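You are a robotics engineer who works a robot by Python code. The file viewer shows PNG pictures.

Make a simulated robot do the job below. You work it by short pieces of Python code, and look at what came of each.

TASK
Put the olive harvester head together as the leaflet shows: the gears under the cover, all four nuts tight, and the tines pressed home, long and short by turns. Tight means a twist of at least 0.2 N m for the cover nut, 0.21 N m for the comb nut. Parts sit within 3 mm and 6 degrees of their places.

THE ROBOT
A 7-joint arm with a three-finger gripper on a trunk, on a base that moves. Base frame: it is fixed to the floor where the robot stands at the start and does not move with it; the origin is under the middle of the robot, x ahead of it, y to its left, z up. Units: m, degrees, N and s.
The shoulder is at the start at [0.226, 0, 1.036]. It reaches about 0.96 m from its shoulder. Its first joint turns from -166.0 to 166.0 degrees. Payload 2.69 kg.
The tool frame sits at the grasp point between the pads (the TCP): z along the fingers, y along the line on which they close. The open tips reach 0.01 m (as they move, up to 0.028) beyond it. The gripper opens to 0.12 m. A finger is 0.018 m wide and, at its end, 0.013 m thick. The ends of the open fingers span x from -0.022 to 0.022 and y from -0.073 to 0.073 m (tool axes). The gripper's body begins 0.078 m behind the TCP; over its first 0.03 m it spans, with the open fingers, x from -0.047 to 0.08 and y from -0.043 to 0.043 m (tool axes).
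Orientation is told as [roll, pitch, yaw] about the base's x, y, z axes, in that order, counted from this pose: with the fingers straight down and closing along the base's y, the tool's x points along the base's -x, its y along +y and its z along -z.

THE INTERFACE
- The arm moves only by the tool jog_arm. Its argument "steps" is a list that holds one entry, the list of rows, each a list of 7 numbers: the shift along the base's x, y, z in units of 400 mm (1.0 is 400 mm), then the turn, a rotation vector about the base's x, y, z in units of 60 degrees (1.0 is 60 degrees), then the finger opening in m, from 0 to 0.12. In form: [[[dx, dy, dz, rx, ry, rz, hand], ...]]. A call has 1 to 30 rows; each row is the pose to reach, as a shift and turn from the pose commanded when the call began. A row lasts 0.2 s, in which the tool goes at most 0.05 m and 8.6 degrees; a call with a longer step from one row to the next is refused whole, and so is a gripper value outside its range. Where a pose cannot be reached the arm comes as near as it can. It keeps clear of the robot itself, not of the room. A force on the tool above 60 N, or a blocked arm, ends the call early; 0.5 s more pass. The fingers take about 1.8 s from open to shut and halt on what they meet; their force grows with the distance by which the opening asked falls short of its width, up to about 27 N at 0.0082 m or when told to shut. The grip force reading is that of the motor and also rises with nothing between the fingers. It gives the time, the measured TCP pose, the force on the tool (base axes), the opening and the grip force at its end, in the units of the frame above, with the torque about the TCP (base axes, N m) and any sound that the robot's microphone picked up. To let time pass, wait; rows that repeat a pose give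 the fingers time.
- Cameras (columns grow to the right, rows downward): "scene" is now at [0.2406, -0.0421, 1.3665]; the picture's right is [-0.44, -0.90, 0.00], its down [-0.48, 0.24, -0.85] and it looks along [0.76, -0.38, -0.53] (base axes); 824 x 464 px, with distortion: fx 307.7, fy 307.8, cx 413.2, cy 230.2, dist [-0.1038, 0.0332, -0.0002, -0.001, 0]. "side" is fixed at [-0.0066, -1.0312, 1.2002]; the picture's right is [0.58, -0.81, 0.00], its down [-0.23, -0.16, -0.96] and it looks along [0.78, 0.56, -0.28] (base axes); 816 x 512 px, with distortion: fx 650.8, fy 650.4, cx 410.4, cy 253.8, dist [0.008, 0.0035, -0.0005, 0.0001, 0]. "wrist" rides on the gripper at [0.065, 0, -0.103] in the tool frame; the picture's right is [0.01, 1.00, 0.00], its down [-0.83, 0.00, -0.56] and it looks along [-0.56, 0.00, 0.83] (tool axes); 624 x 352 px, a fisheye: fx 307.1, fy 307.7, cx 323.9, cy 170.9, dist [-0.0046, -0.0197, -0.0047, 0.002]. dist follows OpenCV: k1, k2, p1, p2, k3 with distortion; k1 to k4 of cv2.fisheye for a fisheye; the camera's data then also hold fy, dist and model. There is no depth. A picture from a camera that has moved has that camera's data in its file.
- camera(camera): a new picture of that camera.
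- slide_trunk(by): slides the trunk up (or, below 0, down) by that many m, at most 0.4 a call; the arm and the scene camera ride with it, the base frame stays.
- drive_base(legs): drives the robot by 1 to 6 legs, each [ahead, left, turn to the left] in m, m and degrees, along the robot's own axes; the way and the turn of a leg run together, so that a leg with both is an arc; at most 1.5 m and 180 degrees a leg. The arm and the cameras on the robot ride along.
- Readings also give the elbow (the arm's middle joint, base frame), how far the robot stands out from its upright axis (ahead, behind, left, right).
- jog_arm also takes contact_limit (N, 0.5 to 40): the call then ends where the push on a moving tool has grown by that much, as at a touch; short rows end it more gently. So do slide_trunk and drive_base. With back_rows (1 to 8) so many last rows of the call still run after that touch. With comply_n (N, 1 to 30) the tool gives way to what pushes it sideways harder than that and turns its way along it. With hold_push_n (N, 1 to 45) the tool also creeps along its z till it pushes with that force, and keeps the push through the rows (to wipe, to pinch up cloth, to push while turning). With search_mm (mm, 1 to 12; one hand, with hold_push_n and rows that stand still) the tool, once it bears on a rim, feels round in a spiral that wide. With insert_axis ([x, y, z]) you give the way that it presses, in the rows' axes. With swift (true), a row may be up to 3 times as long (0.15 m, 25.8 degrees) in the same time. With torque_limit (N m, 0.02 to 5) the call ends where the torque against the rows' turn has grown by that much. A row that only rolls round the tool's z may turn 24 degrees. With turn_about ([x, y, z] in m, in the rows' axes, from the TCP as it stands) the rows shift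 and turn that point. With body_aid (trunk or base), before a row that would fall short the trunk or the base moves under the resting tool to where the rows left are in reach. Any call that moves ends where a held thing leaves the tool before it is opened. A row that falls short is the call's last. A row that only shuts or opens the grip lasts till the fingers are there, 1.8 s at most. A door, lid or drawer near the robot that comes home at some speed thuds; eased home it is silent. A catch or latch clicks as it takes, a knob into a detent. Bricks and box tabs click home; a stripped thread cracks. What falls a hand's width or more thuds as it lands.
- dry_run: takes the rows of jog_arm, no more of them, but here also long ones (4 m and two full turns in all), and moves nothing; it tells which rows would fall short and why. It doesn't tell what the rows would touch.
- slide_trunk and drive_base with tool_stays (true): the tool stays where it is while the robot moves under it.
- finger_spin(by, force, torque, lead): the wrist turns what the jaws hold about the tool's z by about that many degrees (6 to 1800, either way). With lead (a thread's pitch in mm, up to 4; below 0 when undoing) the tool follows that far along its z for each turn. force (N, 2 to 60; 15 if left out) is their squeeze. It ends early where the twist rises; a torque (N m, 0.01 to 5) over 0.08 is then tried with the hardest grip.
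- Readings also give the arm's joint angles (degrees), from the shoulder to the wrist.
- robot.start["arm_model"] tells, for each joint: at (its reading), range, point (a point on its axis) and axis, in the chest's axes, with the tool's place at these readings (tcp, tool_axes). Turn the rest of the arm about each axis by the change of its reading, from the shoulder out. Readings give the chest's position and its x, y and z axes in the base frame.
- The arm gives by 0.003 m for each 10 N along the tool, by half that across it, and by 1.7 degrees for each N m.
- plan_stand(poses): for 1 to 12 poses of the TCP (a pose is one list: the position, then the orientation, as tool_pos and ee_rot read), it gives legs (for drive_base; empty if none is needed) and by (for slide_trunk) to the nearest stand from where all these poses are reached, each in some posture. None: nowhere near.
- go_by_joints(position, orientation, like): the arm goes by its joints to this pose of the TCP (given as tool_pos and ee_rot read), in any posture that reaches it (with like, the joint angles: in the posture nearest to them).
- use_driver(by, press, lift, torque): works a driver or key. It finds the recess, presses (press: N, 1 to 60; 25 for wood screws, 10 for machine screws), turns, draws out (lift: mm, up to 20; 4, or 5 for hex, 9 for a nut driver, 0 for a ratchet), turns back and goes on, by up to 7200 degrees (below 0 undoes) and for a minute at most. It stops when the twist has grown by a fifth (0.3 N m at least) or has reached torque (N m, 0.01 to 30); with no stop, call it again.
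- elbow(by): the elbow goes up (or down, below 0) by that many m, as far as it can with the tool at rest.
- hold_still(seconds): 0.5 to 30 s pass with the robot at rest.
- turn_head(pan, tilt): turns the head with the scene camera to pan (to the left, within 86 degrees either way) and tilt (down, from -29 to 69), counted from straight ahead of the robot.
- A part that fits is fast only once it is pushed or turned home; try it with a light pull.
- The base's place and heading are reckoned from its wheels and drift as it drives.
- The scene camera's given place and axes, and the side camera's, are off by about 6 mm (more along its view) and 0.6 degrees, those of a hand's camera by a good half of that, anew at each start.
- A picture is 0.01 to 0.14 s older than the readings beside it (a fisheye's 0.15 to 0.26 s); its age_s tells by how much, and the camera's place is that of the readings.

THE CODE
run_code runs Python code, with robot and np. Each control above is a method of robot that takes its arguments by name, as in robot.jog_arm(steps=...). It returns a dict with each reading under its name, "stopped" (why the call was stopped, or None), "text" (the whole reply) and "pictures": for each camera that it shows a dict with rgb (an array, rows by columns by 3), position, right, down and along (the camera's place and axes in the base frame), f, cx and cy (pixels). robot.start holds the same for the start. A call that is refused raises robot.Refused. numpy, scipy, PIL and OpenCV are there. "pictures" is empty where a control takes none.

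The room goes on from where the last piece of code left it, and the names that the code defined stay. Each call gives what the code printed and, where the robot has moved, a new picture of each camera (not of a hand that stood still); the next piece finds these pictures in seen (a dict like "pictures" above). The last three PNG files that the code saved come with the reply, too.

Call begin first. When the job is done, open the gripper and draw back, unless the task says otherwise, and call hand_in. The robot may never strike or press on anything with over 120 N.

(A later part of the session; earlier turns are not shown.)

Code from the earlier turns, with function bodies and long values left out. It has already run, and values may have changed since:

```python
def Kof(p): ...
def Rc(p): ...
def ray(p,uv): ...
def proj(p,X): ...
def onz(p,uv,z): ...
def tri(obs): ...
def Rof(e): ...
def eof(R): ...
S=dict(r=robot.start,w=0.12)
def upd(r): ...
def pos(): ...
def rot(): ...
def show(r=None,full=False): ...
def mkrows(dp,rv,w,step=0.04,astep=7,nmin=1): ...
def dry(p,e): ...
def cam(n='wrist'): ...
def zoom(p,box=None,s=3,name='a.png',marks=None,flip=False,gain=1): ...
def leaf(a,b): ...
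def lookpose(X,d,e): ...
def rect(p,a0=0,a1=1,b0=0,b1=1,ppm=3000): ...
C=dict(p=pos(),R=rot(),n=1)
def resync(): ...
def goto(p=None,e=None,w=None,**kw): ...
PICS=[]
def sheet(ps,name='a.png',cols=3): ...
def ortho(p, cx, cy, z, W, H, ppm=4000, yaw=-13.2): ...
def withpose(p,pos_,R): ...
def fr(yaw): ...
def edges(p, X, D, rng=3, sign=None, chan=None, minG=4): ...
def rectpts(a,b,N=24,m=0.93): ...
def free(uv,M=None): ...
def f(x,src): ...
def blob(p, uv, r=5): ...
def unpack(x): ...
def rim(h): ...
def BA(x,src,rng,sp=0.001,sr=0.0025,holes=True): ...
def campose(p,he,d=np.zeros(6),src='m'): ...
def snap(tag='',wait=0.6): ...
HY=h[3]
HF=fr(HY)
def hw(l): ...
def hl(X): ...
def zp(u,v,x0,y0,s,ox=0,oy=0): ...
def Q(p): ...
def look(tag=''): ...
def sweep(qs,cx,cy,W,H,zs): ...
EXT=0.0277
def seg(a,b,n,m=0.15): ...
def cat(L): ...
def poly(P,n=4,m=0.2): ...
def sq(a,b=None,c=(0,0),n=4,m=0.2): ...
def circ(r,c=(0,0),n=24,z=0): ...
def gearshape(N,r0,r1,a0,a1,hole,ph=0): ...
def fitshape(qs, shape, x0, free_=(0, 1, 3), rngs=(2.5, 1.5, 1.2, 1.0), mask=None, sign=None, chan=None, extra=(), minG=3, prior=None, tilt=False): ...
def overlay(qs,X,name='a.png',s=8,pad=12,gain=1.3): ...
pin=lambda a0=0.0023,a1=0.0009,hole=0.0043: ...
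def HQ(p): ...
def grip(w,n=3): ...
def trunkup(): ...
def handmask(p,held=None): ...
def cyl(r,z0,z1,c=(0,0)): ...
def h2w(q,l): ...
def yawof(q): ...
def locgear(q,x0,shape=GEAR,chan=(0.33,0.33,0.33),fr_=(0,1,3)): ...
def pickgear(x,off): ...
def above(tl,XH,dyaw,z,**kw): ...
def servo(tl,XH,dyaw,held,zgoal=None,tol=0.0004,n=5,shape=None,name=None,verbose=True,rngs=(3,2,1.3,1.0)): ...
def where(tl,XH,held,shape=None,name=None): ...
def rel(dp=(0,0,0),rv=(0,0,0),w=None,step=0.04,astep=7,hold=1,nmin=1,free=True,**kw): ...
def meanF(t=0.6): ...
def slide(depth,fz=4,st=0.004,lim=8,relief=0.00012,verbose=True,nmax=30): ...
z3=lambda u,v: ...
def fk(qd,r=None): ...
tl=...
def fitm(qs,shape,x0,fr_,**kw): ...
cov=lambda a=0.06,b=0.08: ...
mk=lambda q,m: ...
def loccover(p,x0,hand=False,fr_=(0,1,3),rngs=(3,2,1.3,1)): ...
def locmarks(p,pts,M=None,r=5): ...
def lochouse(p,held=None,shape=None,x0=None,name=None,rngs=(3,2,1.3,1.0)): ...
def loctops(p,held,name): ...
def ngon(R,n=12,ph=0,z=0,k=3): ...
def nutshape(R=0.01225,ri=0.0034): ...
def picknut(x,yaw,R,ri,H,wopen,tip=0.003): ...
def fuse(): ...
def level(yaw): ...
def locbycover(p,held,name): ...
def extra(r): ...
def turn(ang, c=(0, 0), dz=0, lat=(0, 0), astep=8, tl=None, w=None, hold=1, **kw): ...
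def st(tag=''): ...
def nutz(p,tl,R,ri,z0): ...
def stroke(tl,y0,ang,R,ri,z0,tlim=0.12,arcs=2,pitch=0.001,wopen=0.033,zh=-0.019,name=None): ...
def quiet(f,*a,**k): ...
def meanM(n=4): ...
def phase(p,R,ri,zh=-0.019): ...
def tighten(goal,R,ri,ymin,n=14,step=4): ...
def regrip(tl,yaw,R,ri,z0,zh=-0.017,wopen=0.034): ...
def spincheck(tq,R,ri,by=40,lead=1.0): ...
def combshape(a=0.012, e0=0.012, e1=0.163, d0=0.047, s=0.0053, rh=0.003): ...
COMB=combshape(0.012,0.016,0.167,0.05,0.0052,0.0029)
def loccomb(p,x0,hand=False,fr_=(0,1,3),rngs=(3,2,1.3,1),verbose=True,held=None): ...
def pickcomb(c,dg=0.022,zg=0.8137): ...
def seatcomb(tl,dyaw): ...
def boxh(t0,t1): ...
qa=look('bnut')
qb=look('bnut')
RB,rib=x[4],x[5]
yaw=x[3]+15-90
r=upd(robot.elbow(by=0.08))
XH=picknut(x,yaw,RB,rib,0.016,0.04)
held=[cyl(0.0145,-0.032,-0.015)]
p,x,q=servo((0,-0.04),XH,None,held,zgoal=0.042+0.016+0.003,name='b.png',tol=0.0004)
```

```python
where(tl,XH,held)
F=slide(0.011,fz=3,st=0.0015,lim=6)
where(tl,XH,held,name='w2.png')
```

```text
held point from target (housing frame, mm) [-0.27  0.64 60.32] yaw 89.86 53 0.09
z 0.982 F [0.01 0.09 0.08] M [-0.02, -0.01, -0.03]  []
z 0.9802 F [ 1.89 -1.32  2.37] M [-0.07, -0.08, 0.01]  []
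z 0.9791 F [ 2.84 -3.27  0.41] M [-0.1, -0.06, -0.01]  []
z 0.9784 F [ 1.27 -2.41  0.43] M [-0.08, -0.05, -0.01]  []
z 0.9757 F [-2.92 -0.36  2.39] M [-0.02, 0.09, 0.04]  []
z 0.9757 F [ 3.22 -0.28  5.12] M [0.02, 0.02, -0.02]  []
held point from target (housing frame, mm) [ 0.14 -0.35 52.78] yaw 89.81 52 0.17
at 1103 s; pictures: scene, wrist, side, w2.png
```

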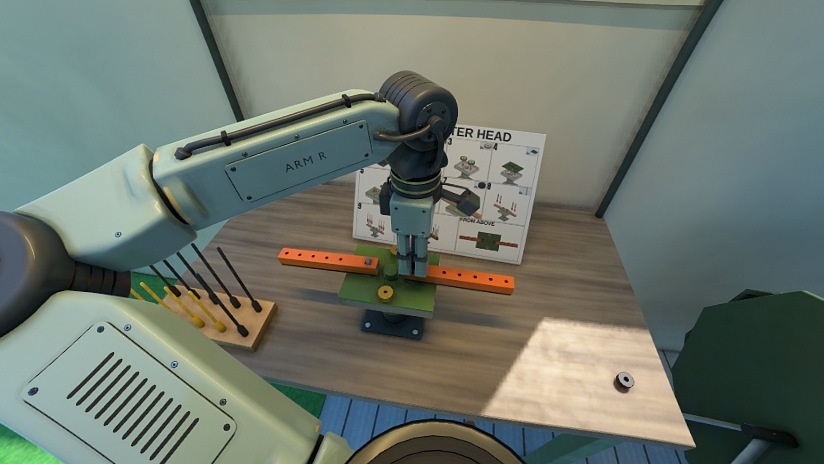

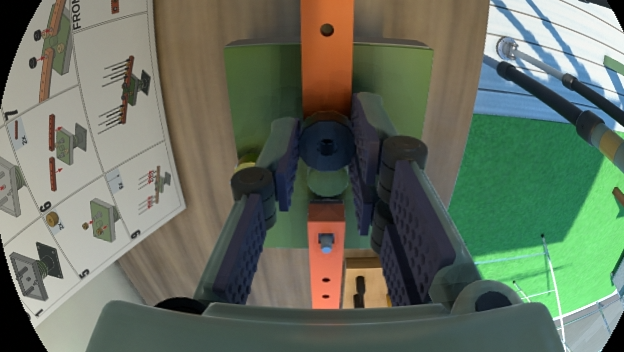

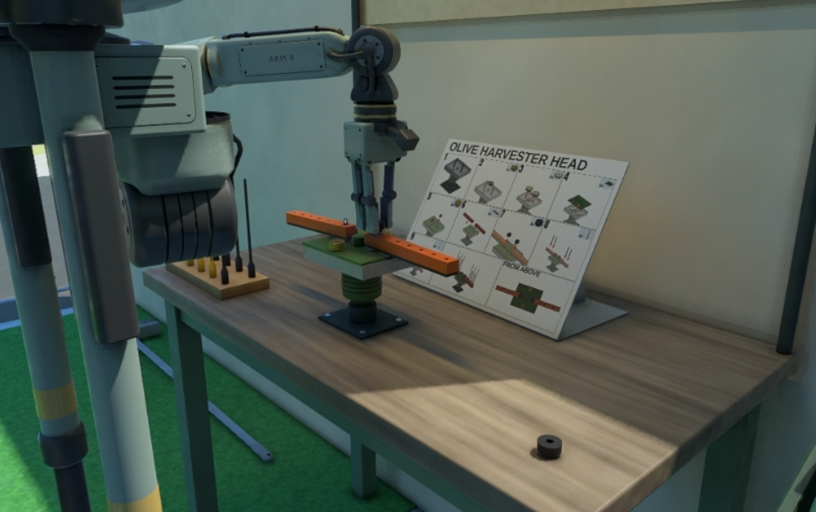

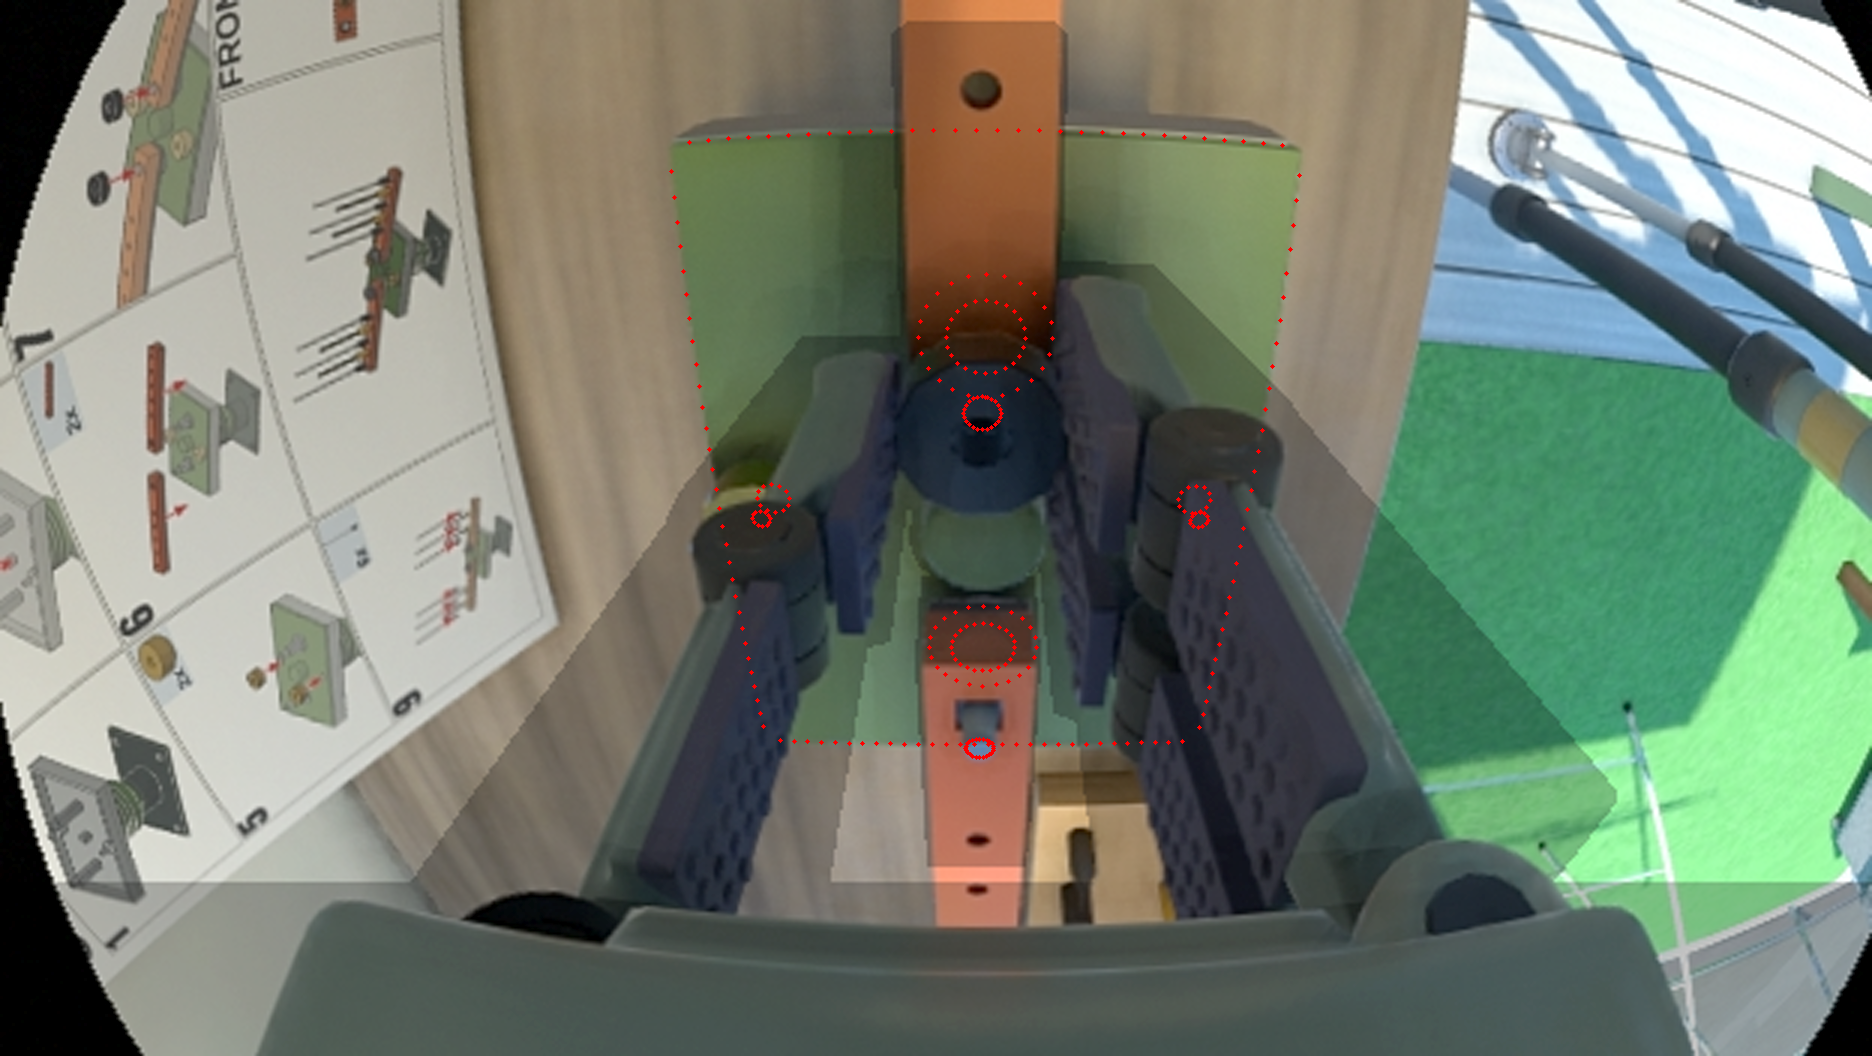

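```python
F=meanF()
for k in range(5):
    r=turn(-50,XH[:2],dz=0.00125*50/360+np.clip((3.0-F[2])*0.0002,-0.0006,0.0006),lat=np.where(abs(F[:2])>1,F[:2],0)*0.00012,tl=0.15)
    ex=extra(r);M=r['moment'];F=meanF();st(' turn');print(ex,M)
    if r['stopped']: break
where(tl,XH,held);print(S['r']['joints'] if 'joints' in S['r'] else S['r'].keys())
```

```text
turn z 0.9753 yaw 27.5 F [0.76, 2.79, 5.15] M [-0.03, -0.03, -0.02] w 0.0257 g 27.1 []
[] [-0.02, 0.0, -0.01]
 turn z 0.974 yaw -22.4 F [0.1, 1.72, 3.15] M [-0.01, 0.0, 0.02] w 0.0257 g 26.6 []
[] [-0.03, -0.01, 0.06]
 turn z 0.9744 yaw -72.8 F [3.94, 3.33, 3.64] M [0.03, -0.03, 0.02] w 0.0257 g 26.9 []
[] [0.07, 0.0, 0.05]
 turn z 0.9743 yaw -122.6 F [-0.11, 2.18, 3.25] M [0.01, -0.04, -0.04] w 0.0257 g 27.0 []
[] [-0.01, 0.01, -0.03]
 turn z 0.9744 yaw -172.5 F [3.01, 0.02, 0.99] M [0.0, -0.09, 0.04] w 0.0251 g 26.6 []
[] [-0.04, -0.05, -0.01]
held point from target (housing frame, mm) [-0.7   0.53 51.61] yaw -160.33 52 0.27
dict_keys(['stopped', 'text', 't', 'tool_pos', 'ee_rot', 'contact_force', 'mean force', 'moment', 'width', 'grasp_force', 'joint angles', 'elbow', 'trunk travel left (down, up)', 'robot x, y, heading', 'stands out', 'chest position', 'chest axes', 'head pan, tilt', 'pictures'])
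at 1116 s; pictures: scene, wrist, side
```

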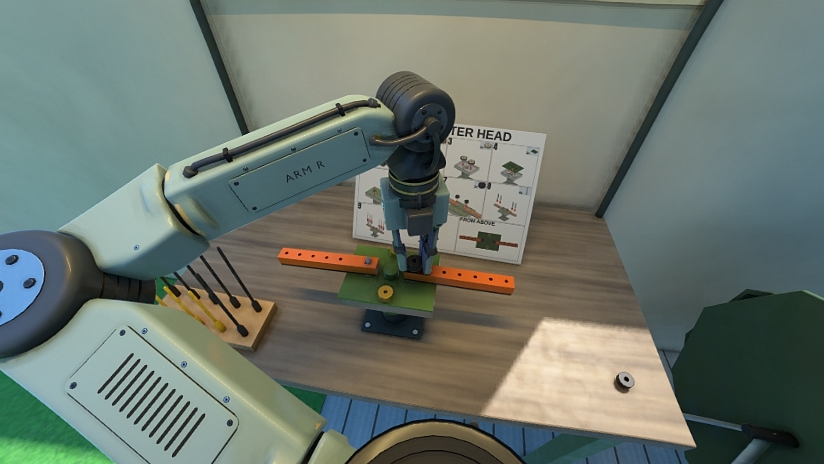

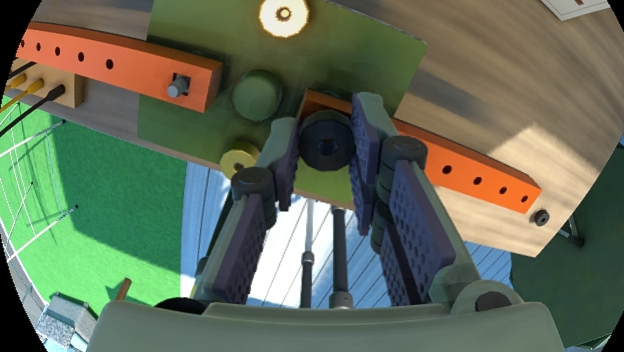

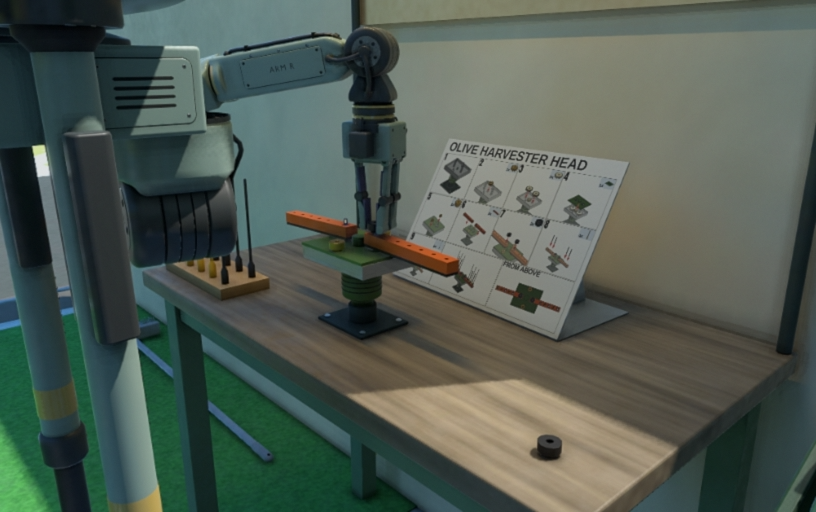

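```python
z=0.0516
for k in range(2):
    z,r=stroke(tl,65,225,RB,rib,z,tlim=0.15,arcs=3,pitch=0.00125,wopen=0.037,zh=-0.016,name='n.png')
    if r['stopped']: break
print(S['r']['joint angles'],S['r']['elbow'])
```

```text
Traceback (most recent call last):
  File "code81", line 3, in <module>
    z,r=stroke(tl,65,225,RB,rib,z,tlim=0.15,arcs=3,pitch=0.00125,wopen=0.037,zh=-0.016,name='n.png')
        ~~~~~~^^^^^^^^^^^^^^^^^^^^^^^^^^^^^^^^^^^^^^^^^^^^^^^^^^^^^^^^^^^^^^^^^^^^^^^^^^^^^^^^^^^^^^
  File "code54", line 11, in stroke
    turn((y0-eof(C['R'])[2]+20)%360-20,(0,0.0006),astep=20 if False else 8)
    ~~~~^^^^^^^^^^^^^^^^^^^^^^^^^^^^^^^^^^^^^^^^^^^^^^^^^^^^^^^^^^^^^^^^^^^
  File "code53", line 17, in turn
    r=upd(robot.jog_arm(steps=[rows],**kw))
          ~~~~~~~~~~~~~^^^^^^^^^^^^^^^^^^^
Refused: the rows must be a list of 1 to 30 entries
at 1118 s; pictures: scene, wrist, side
```

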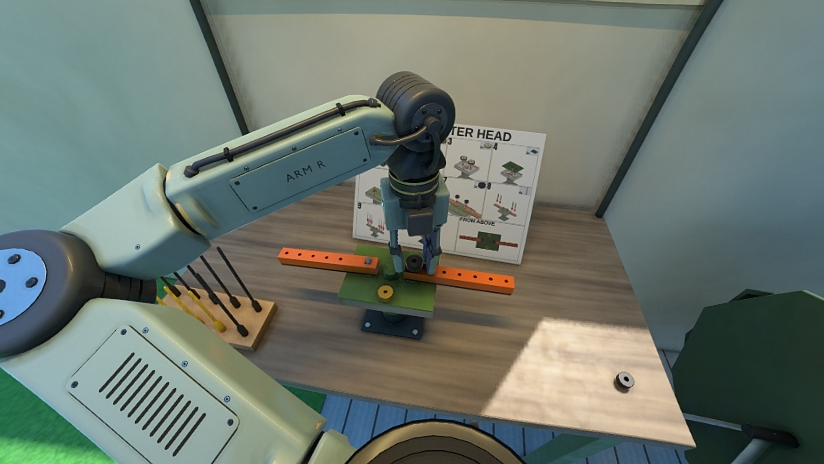

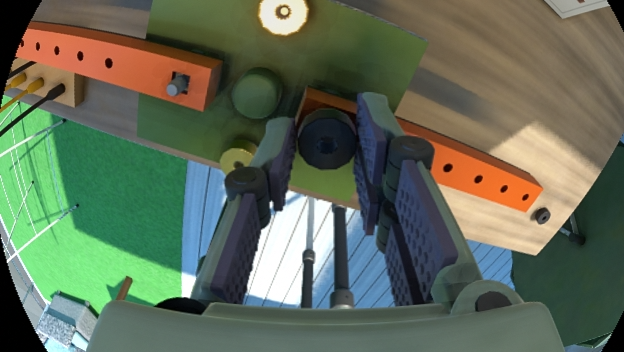

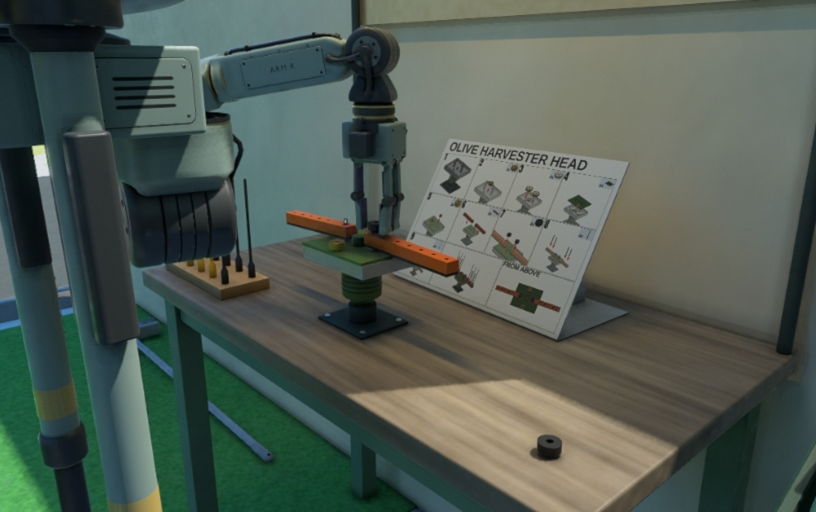

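```python
z=0.0516
for k in range(2):
    z,r=stroke(tl,55,220,RB,rib,z,tlim=0.15,arcs=3,pitch=0.00125,wopen=0.037,zh=-0.016,name='n.png')
    if r['stopped']: break
print(S['r']['joint angles'],S['r']['elbow'])
```

```text
nut top 50.59 0.44 err [-0.41 -0.44  0.24]
 grip z 0.9747 yaw 54.9 F [1.14, -0.91, 0.11] M [-0.01, 0.0, -0.01] w 0.0251 g 26.4 []
 turn z 0.9739 yaw -18.3 F [-0.03, 0.27, 0.28] M [0.03, -0.01, 0.04] w 0.0251 g 27.1 []
 turn z 0.9728 yaw -91.8 F [0.06, -2.9, -0.41] M [-0.02, -0.01, 0.01] w 0.0251 g 26.7 []
 turn z 0.9726 yaw -165.1 F [2.87, -0.24, 2.67] M [0.02, 0.01, 0.04] w 0.0251 g 27.0 []
nut top 49.99 0.41 err [0.04 0.17 0.61]
 grip z 0.9728 yaw 55.1 F [0.37, -1.06, 0.07] M [-0.05, -0.01, 0.03] w 0.0259 g 27.4 []
 turn z 0.973 yaw -18.4 F [-3.04, 0.51, -0.07] M [0.05, 0.04, 0.01] w 0.0259 g 27.0 []
 turn z 0.9733 yaw -91.8 F [0.25, 3.5, 0.26] M [0.18, 0.01, 0.05] w 0.0259 g 26.6 []
 turn z 0.9727 yaw -165.2 F [2.77, 0.22, 0.39] M [-0.09, -0.04, 0.05] w 0.0259 g 26.8 []
[-78.7, 103.3, 66.2, 127.2, -114.8, -99.9, 98.6] [0.596, -0.111, 1.1283]
at 1155 s; pictures: scene, wrist, side, n.png
```

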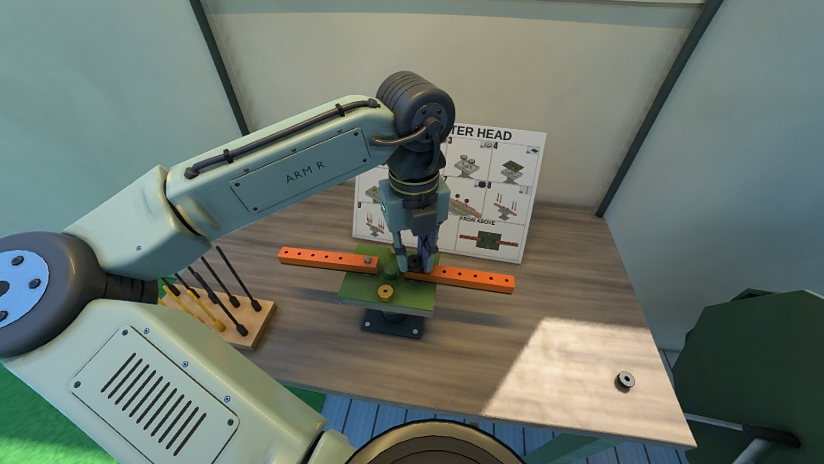

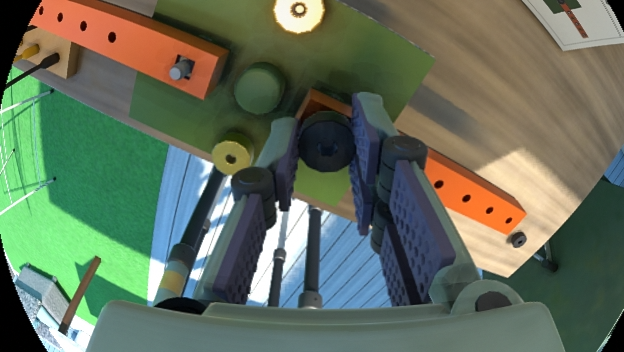

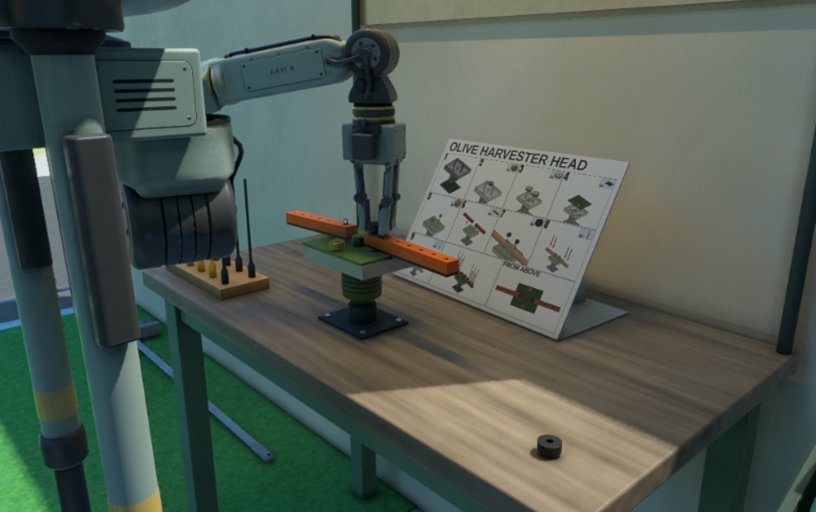

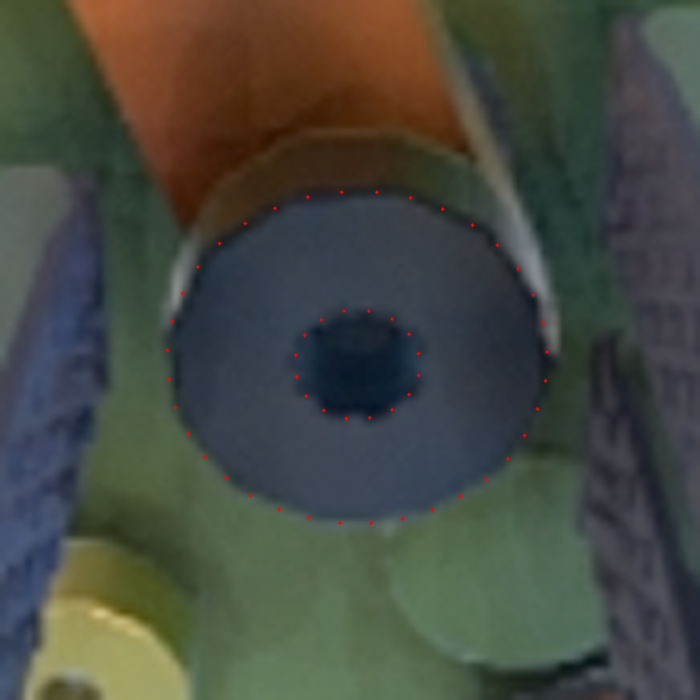

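```python
for k in range(6):
    z,r=stroke(tl,55,220,RB,rib,z-0.0007,tlim=0.16,arcs=3,pitch=0.00125,wopen=0.037,zh=-0.016,name='n.png')
    if r['stopped']: break
print(S['r']['joint angles'],S['r']['elbow'])
```

```text
nut top 48.92 0.47 err [-0.35 -0.1  -0.17]
 grip z 0.9734 yaw 55.0 F [-0.42, 0.24, -0.51] M [0.03, -0.05, -0.05] w 0.0253 g 26.5 []
 turn z 0.9721 yaw -18.2 F [-0.26, -0.18, 0.26] M [0.02, -0.04, -0.01] w 0.0253 g 26.4 []
 turn z 0.973 yaw -91.9 F [-5.73, 3.16, 2.72] M [-0.01, -0.01, 0.05] w 0.0253 g 27.0 []
 turn z 0.9729 yaw -165.0 F [-3.26, -0.04, 2.81] M [0.16, 0.14, 0.04] w 0.0253 g 27.5 []
nut top 48.12 0.43 err [-0.62 -0.09  0.17]
 grip z 0.9718 yaw 55.0 F [-2.23, 1.52, 0.39] M [0.04, -0.01, -0.01] w 0.0257 g 26.4 []
 turn z 0.9715 yaw -18.5 F [-0.29, -0.99, 0.31] M [-0.04, 0.01, -0.03] w 0.0252 g 27.0 []
 turn z 0.9722 yaw -91.8 F [-3.87, 0.84, 0.45] M [0.01, -0.01, 0.02] w 0.0252 g 26.7 []
 turn z 0.9719 yaw -165.2 F [-0.43, -3.61, 0.16] M [0.04, 0.07, -0.02] w 0.0252 g 26.9 []
nut top 47.55 0.4 err [-0.19 -0.39 -0.1 ]
 grip z 0.9723 yaw 54.8 F [-0.95, 1.03, -0.25] M [-0.04, 0.11, 0.0] w 0.0253 g 27.5 []
 turn z 0.9721 yaw -18.1 F [0.19, -0.25, 0.45] M [0.02, -0.01, -0.04] w 0.0253 g 26.9 []
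 turn z 0.9717 yaw -91.6 F [0.88, 3.54, 3.09] M [0.01, 0.08, -0.01] w 0.0253 g 26.6 []
 turn z 0.9715 yaw -165.0 F [3.12, -2.63, 0.26] M [0.06, 0.02, 0.0] w 0.0253 g 26.5 []
nut top 46.71 0.37 err [ 0.63 -0.2   0.56]
 grip z 0.9702 yaw 55.1 F [-0.04, -0.27, 0.11] M [-0.05, -0.03, 0.04] w 0.0259 g 26.9 []
 turn z 0.9697 yaw -18.2 F [-0.04, 3.0, -0.28] M [0.01, 0.06, 0.07] w 0.0251 g 27.3 []
 turn z 0.9696 yaw -54.9 F [0.38, 0.2, 0.08] M [-0.01, 0.08, -0.03] w 0.0251 g 27.2 []
['stopped in row 6: the torque grew by the amount asked; the commanded pose is now the measured one'] [0.01, -0.02, -0.12]
[-79.0, 104.5, 67.5, 127.1, -115.5, -98.6, -11.1] [0.5949, -0.1111, 1.1368]
at 1233 s; pictures: scene, wrist, side, n.png
```

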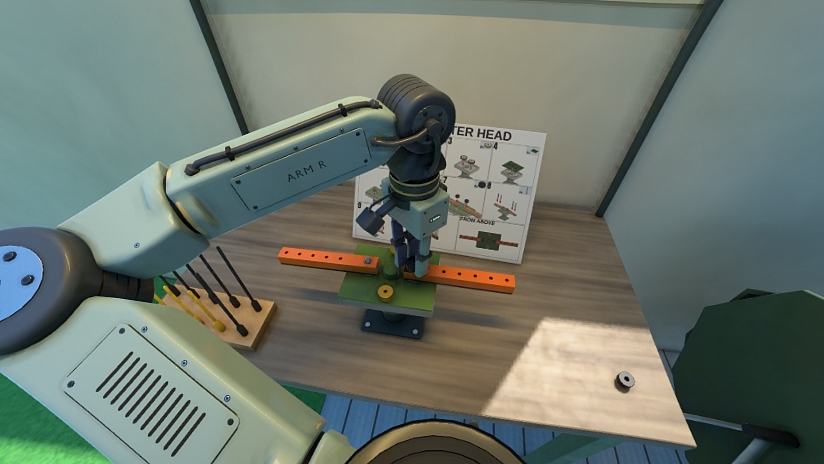

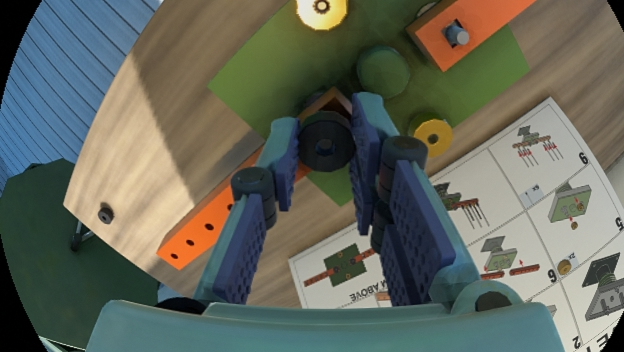

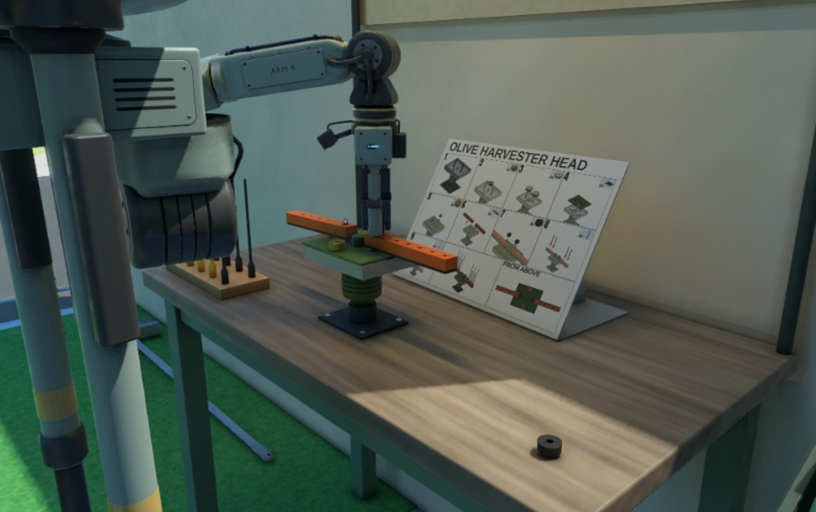

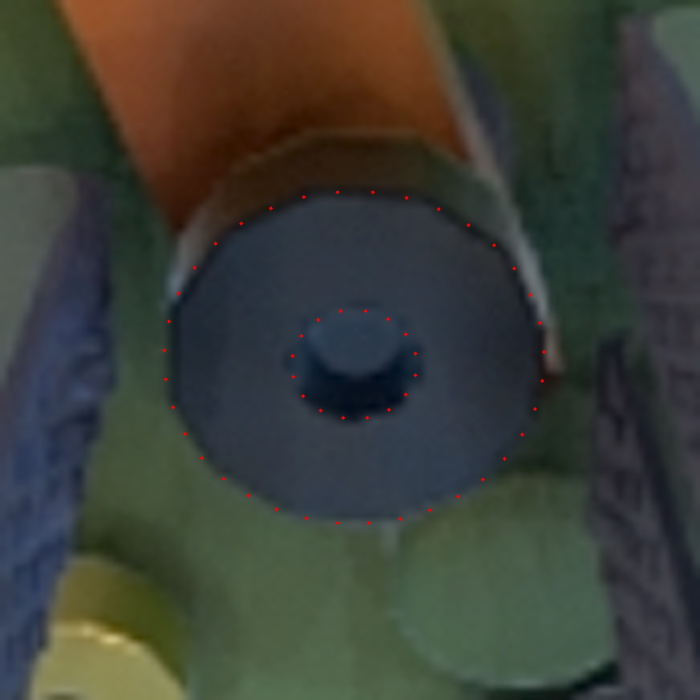

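```python
resync()
print(tighten(0.31,RB,rib,-190,n=20,step=4))
```

```text
yaw -58.3 Mz 0.23 then 0.07 F [0.23, 0.05, 0.51] w 0.0251 phase (np.float64(8.7), np.float64(0.12)) [] []
yaw -62.6 Mz 0.11 then 0.06 F [2.78, -0.25, -2.38] w 0.0251 phase (np.float64(9.4), np.float64(0.1)) [] []
yaw -66.4 Mz 0.23 then 0.07 F [-0.95, -0.27, -0.41] w 0.0251 phase (np.float64(8.1), np.float64(0.09)) [] []
yaw -70.5 Mz 0.21 then 0.13 F [-0.34, -2.81, 0.29] w 0.0251 phase (np.float64(8.9), np.float64(0.11)) [] []
yaw -74.3 Mz 0.24 then 0.09 F [-0.34, 2.56, -0.21] w 0.0251 phase (np.float64(10.0), np.float64(0.11)) [] []
yaw -78.0 Mz 0.23 then 0.11 F [-0.34, 0.07, -0.33] w 0.0251 phase (np.float64(9.2), np.float64(0.12)) [] []
yaw -82.0 Mz 0.31 then 0.11 F [-0.73, 0.4, -0.01] w 0.0251 phase (np.float64(8.9), np.float64(0.13)) [] []
yaw -86.1 Mz 0.28 then 0.15 F [-0.67, -0.38, 0.33] w 0.0251 phase (np.float64(8.5), np.float64(0.12)) [] []
yaw -90.3 Mz 0.17 then 0.09 F [0.16, -0.28, 0.09] w 0.0251 phase (np.float64(9.1), np.float64(0.13)) [] []
yaw -94.2 Mz 0.29 then 0.14 F [2.62, -1.36, -0.27] w 0.0251 phase (np.float64(9.2), np.float64(0.12)) [] []
yaw -98.0 Mz 0.31 then 0.15 F [0.07, -0.24, 0.46] w 0.0251 phase (np.float64(9.7), np.float64(0.1)) [] []
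yaw -102.2 Mz 0.37 then 0.14 F [-0.25, -0.38, -0.27] w 0.0251 phase (np.float64(9.4), np.float64(0.1)) [] []
True
at 1257 s; pictures: scene, wrist, side
```

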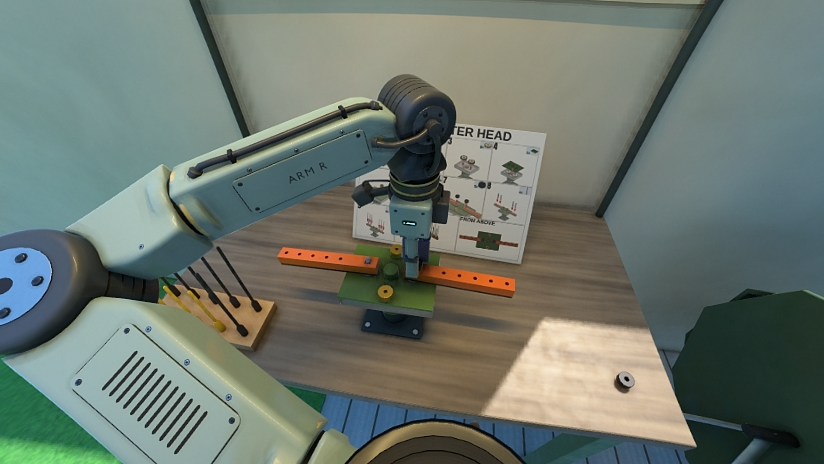

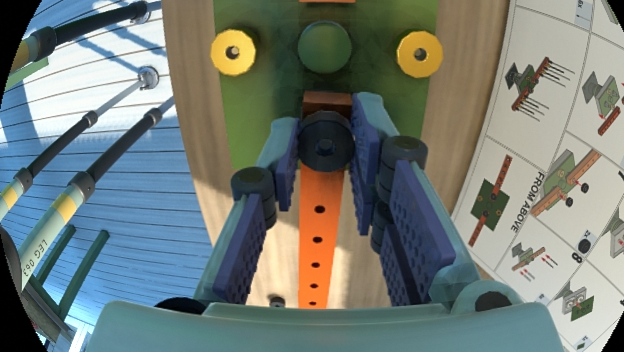

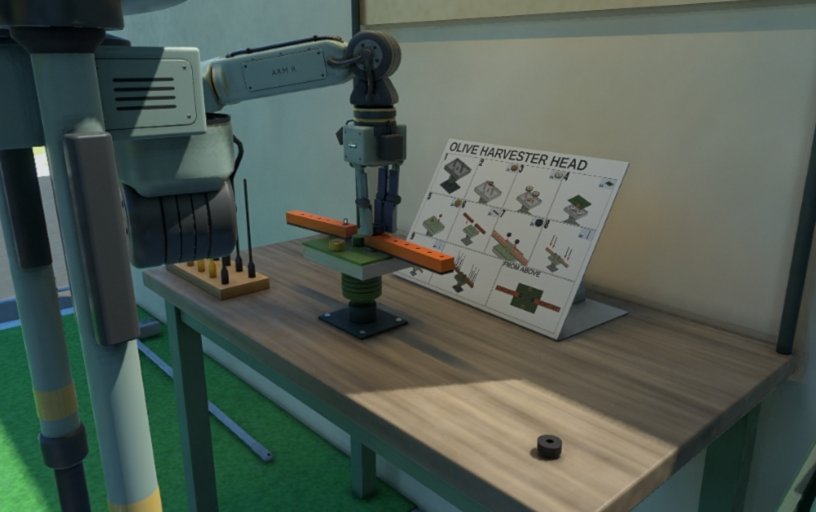

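```python
grip(0.04,2);resync()
show(rel((0,0,0.03),step=0.01))
grip(0.06,2)
p=snap('c');x,i,q=lochouse(p,[]);print(x)
```

```text
t 1259.3 pos [0.7676, -0.4185, 1.0014] rot [-0.3, 0.4, -103.0] F [0.2, -0.6, 0.5] M [0.0, -0.01, 0.02] w 0.0392 g 0.0 stop None q [-78.0, 105.0, 63.2, 124.4, -118.0, -102.6, 36.8]
   > joints allow a turn about the tool's z of: [140.0, -40.0]
[  0.7761  -0.3817   0.9081 -12.7816]
at 1261 s; pictures: scene, wrist, side
```

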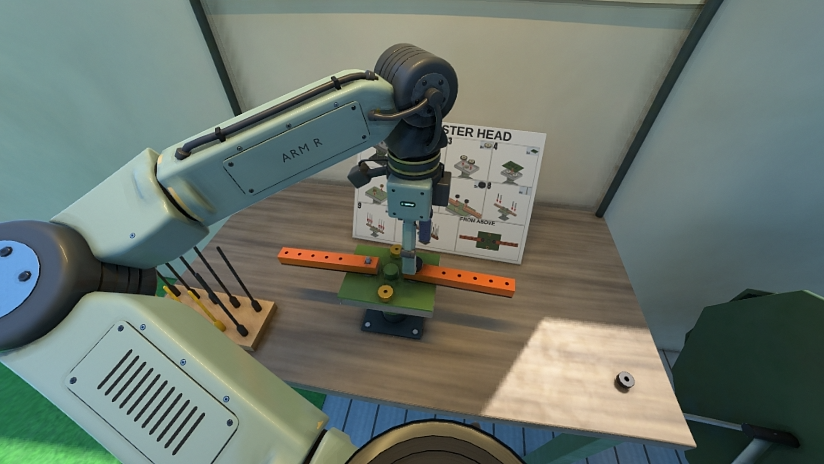

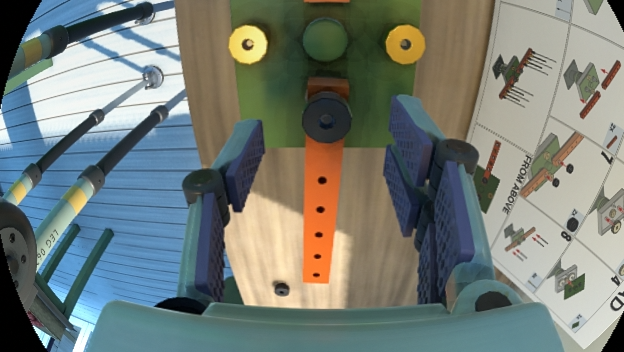

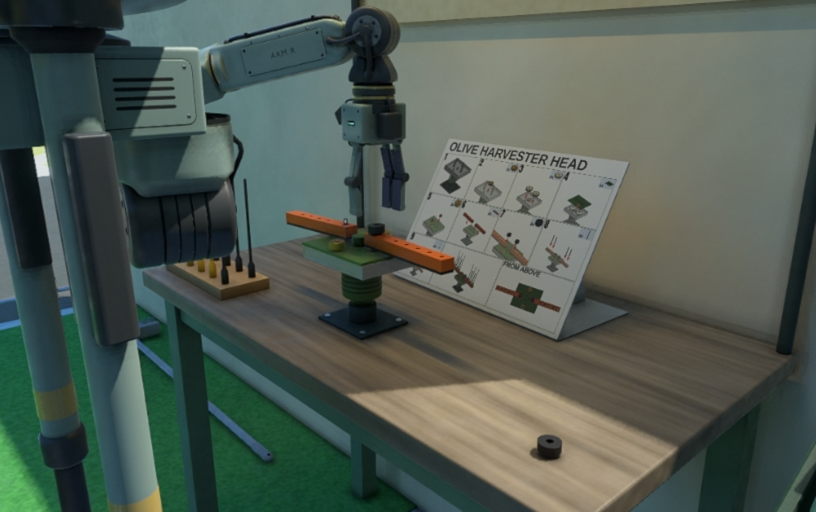

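```python
print(COMB[0].min(0),COMB[0].max(0),len(COMB[0]))
c0=np.r_[hw([0,-0.04,0.0308]),HY-90-2]
xc,ic,q=loccomb(p,c0,fr_=(0,1,2,3),rngs=(5,3,2,1.3,1))
print('comb local',((xc[:3]-x[:3])@fr(x[3]))*1000,'yaw rel',xc[3]-x[3]+90)
overlay([q],ic['X'],'c.png',pad=25)
```

```text
[-0.016 -0.012  0.   ] [0.167 0.012 0.   ] 142
fit [   0.7675   -0.4211    0.9388 -105.9303] 121 142 0.11
comb local [  0.2917 -40.3078  30.6516] yaw rel -3.148761119382854
at 1261 s; pictures: c.png
```

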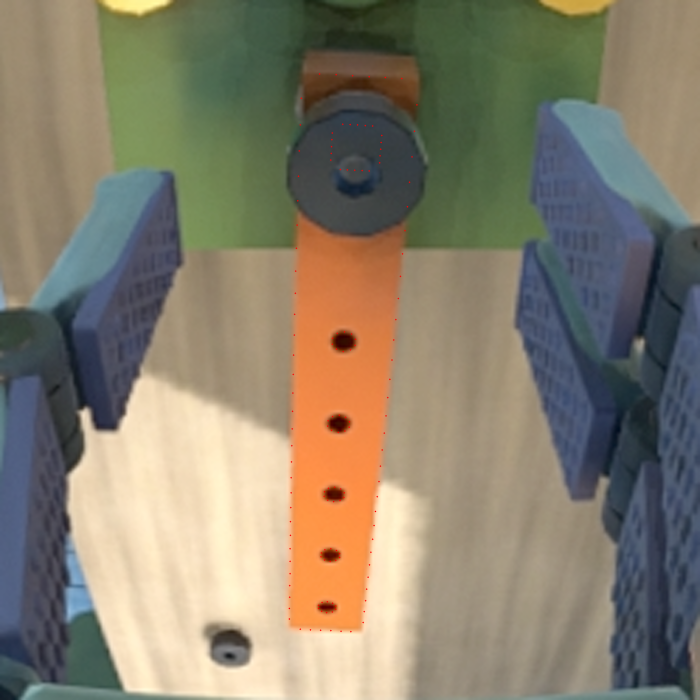

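```python
t0=hw([0,-0.19,0]);goto([t0[0],t0[1],0.99],HY-90,w=0.06,step=0.02)
show(goto([t0[0],t0[1],0.939+EXT-0.012],HY-90,step=0.01,contact_limit=5))
nv=HF@np.array([1,0,0.])
rel(nv*0.007,step=0.004,contact_limit=3)
for k in range(6):
    r=rel(nv*0.002,step=0.001,contact_limit=4,free=False);F=meanF()
    print(hl(pos())*1000,F@HF,r['stopped'])
    if r['stopped'] or abs(F@nv)>4: break
p=snap('c');xc,ic,q=loccomb(p,xc,fr_=(3,),rngs=(12,8,5,3,2,1.3,1));print(xc[3]-HY+90)
```

```text
t 1264.9 pos [0.7355, -0.5664, 0.9535] rot [0.5, -0.4, -102.5] F [0.9, -0.2, -0.5] M [0.03, -0.01, -0.02] w 0.0602 g 0.0 stop None q [-55.7, 108.1, 71.4, 127.9, -115.4, -92.5, 13.6]
   > joints allow a turn about the tool's z of: [160.0, -190.0]
[   8.2428 -191.4603   47.0309] [-0.1107  0.0368  0.19  ] None
[   9.9133 -191.5998   48.1309] [-1.7684 -0.7532 -0.23  ] None
[  12.0936 -191.728    46.7309] [-3.924 -1.47  -0.41 ] None
[  12.9711 -190.61     47.2309] [-3.7375 -1.4796 -0.24  ] None
[  15.4982 -190.4559   47.1309] [-3.6141 -1.2061 -0.52  ] None
[  19.3377 -190.2138   47.0309] [-3.595  -1.8883 -0.53  ] None
fit [   0.7675   -0.4211    0.9388 -106.0301] 16 142 0.57
-3.449981645046307
at 1275 s; pictures: scene, wrist, side
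```

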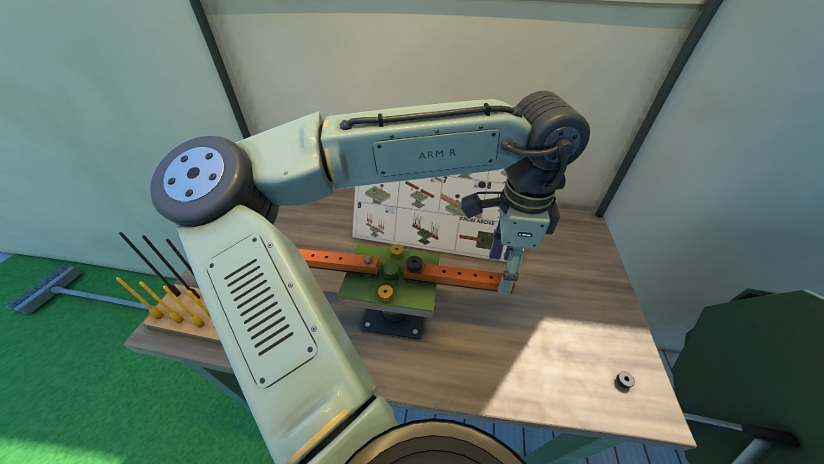

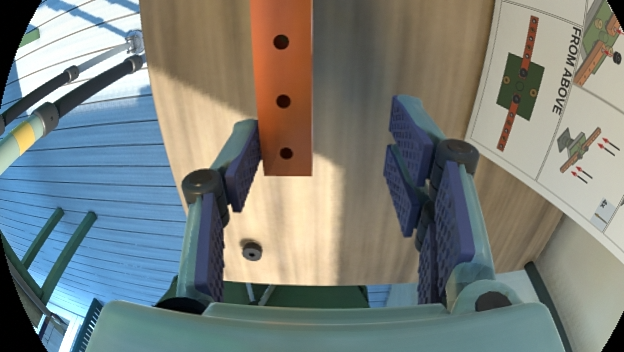

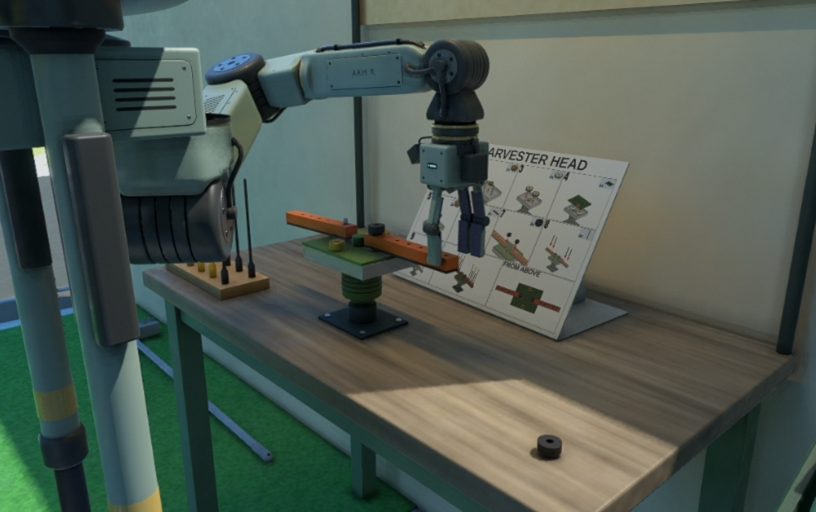

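```python
p_before=PICS[-2] if isinstance(PICS,list) else None
rel(-nv*0.012,step=0.004);resync()
rel((0,0,0.047),step=0.02)
t0=hw([0,-0.04,0]);goto([t0[0],t0[1],1.0014],HY-90,step=0.02)
p=snap('c');x,i,q=lochouse(p,[]);xc[3]=HY-90
xc,ic,q=loccomb(p,xc,fr_=(0,1,2,3),rngs=(5,3,2,1.3,1))
print('comb local',((xc[:3]-x[:3])@fr(x[3]))*1000,'yaw rel',xc[3]-x[3]+90)
def nutphase(p,tl,z0,R=RB,ri=rib):
    x,i,q=lochouse(p,[]);c=x[:3]+fr(x[3])@[tl[0],tl[1],z0]
    X,D=circ(ri,n=16);c,_=fitshape([q],cat([circ(R*0.983,n=36),(X,-D)]),np.r_[c,0],(0,1),rngs=(3,2,1.2))
    X,D=circ(R*0.983,n=120);m,n,ok=edges(q,X+c[:3],D,1.5);P=onz(q,m,c[2])-c[:3];a=np.arctan2(P[:,1],P[:,0]);rr=np.hypot(P[:,0],P[:,1])
    ok&=abs(rr-np.median(rr[ok]))<0.0005
    A=np.c_[np.ones(len(a)),np.cos(a),np.sin(a),np.cos(2*a),np.sin(2*a),np.cos(12*a),np.sin(12*a)];k=np.linalg.lstsq(A[ok],rr[ok],rcond=None)[0]
    return round((np.degrees(np.arctan2(k[6],k[5]))/12-x[3])%30,1),round(np.hypot(k[5],k[6])*1000,2)
print(type(PICS),len(PICS))
print('now',nutphase(p,tl,0.0462))
try:
    for pp in PICS[-4:-2]: print('before',nutphase(pp,tl,0.0462))
except Exception as e: print(e)
overlay([q],ic['X'],'c.png',pad=25)
```

```text
fit [   0.7672   -0.4215    0.939  -102.7945] 120 142 0.1
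comb local [  0.3427 -39.9832  30.9011] yaw rel -0.06373215536453358
<class 'list'> 311
now (np.float64(11.3), np.float64(0.16))
before (np.float64(26.8), np.float64(0.06))
before (np.float64(11.2), np.float64(0.13))
at 1280 s; pictures: scene, wrist, side, c.png
```

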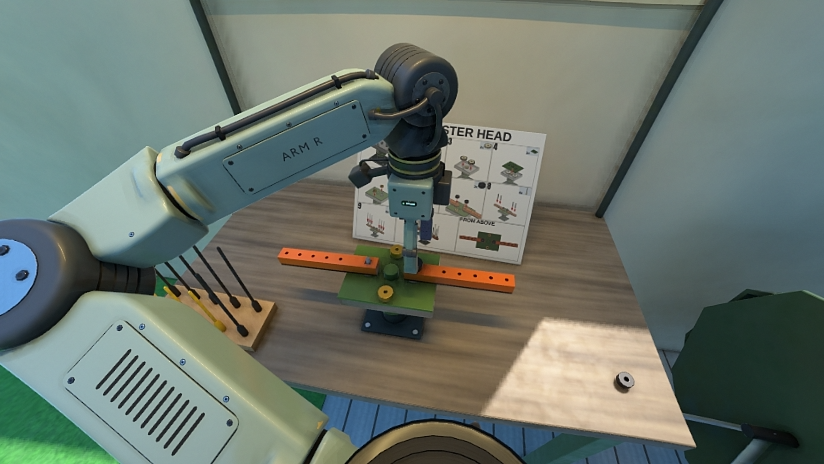

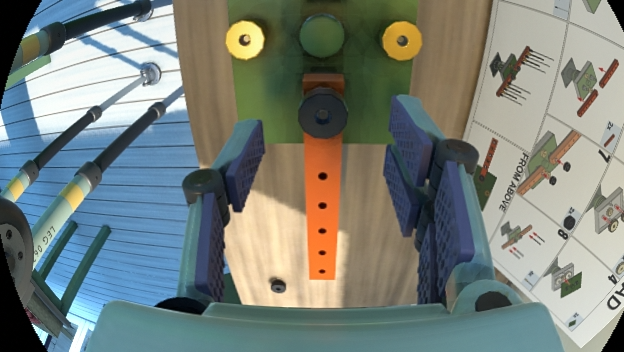

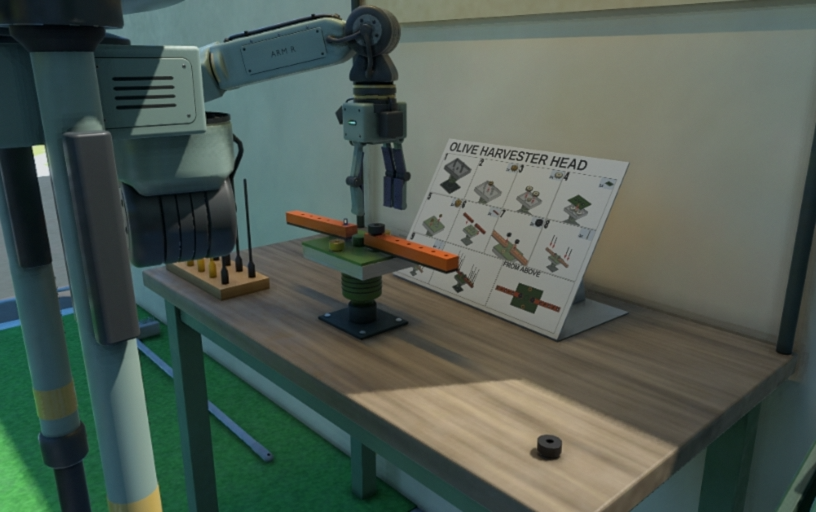

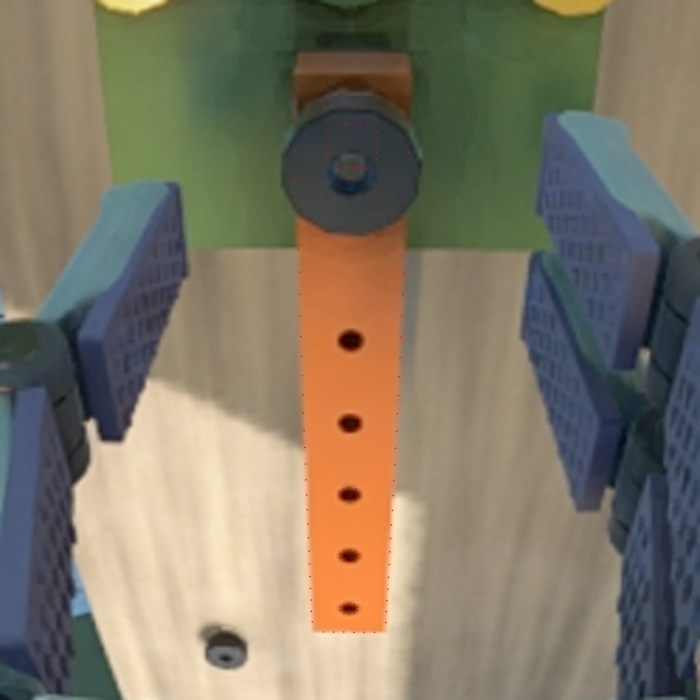

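```python
rel((0,0,0.03),w=0.05)
show(goto([0.605,-0.785,1.0],-60))
print(S['r']['elbow'],S['r']['trunk travel left (down, up)'])
r=upd(robot.elbow(by=0.1));resync();print(r['elbow']);trunkup()
show(goto([0.605,-0.785,0.90],-60));print(S['r']['elbow'])
```

```text
t 1283.4 pos [0.6079, -0.7863, 0.9994] rot [-0.3, 0.2, -60.0] F [-0.3, 0.2, -0.9] M [-0.04, 0.02, -0.04] w 0.0503 g 0.1 stop None q [-10.9, 111.7, 72.9, 112.0, -116.8, -96.4, -59.1]
   > joints allow a turn about the tool's z of: [230.0, -120.0]
[0.7536, -0.4579, 1.1802] [-0.612, 0.001]
[0.7235, -0.4418, 1.2421]
t 1285.6 pos [0.6014, -0.7851, 0.9013] rot [-0.1, 0.0, -60.0] F [-0.1, 0.0, -0.5] M [0.04, 0.02, -0.01] w 0.0503 g 0.0 stop None q [-10.9, 108.2, 84.3, 119.4, -108.6, -85.8, -61.8]
   > joints allow a turn about the tool's z of: [230.0, -110.0]
[0.7643, -0.458, 1.1546]
at 1286 s; pictures: scene, wrist, side
```

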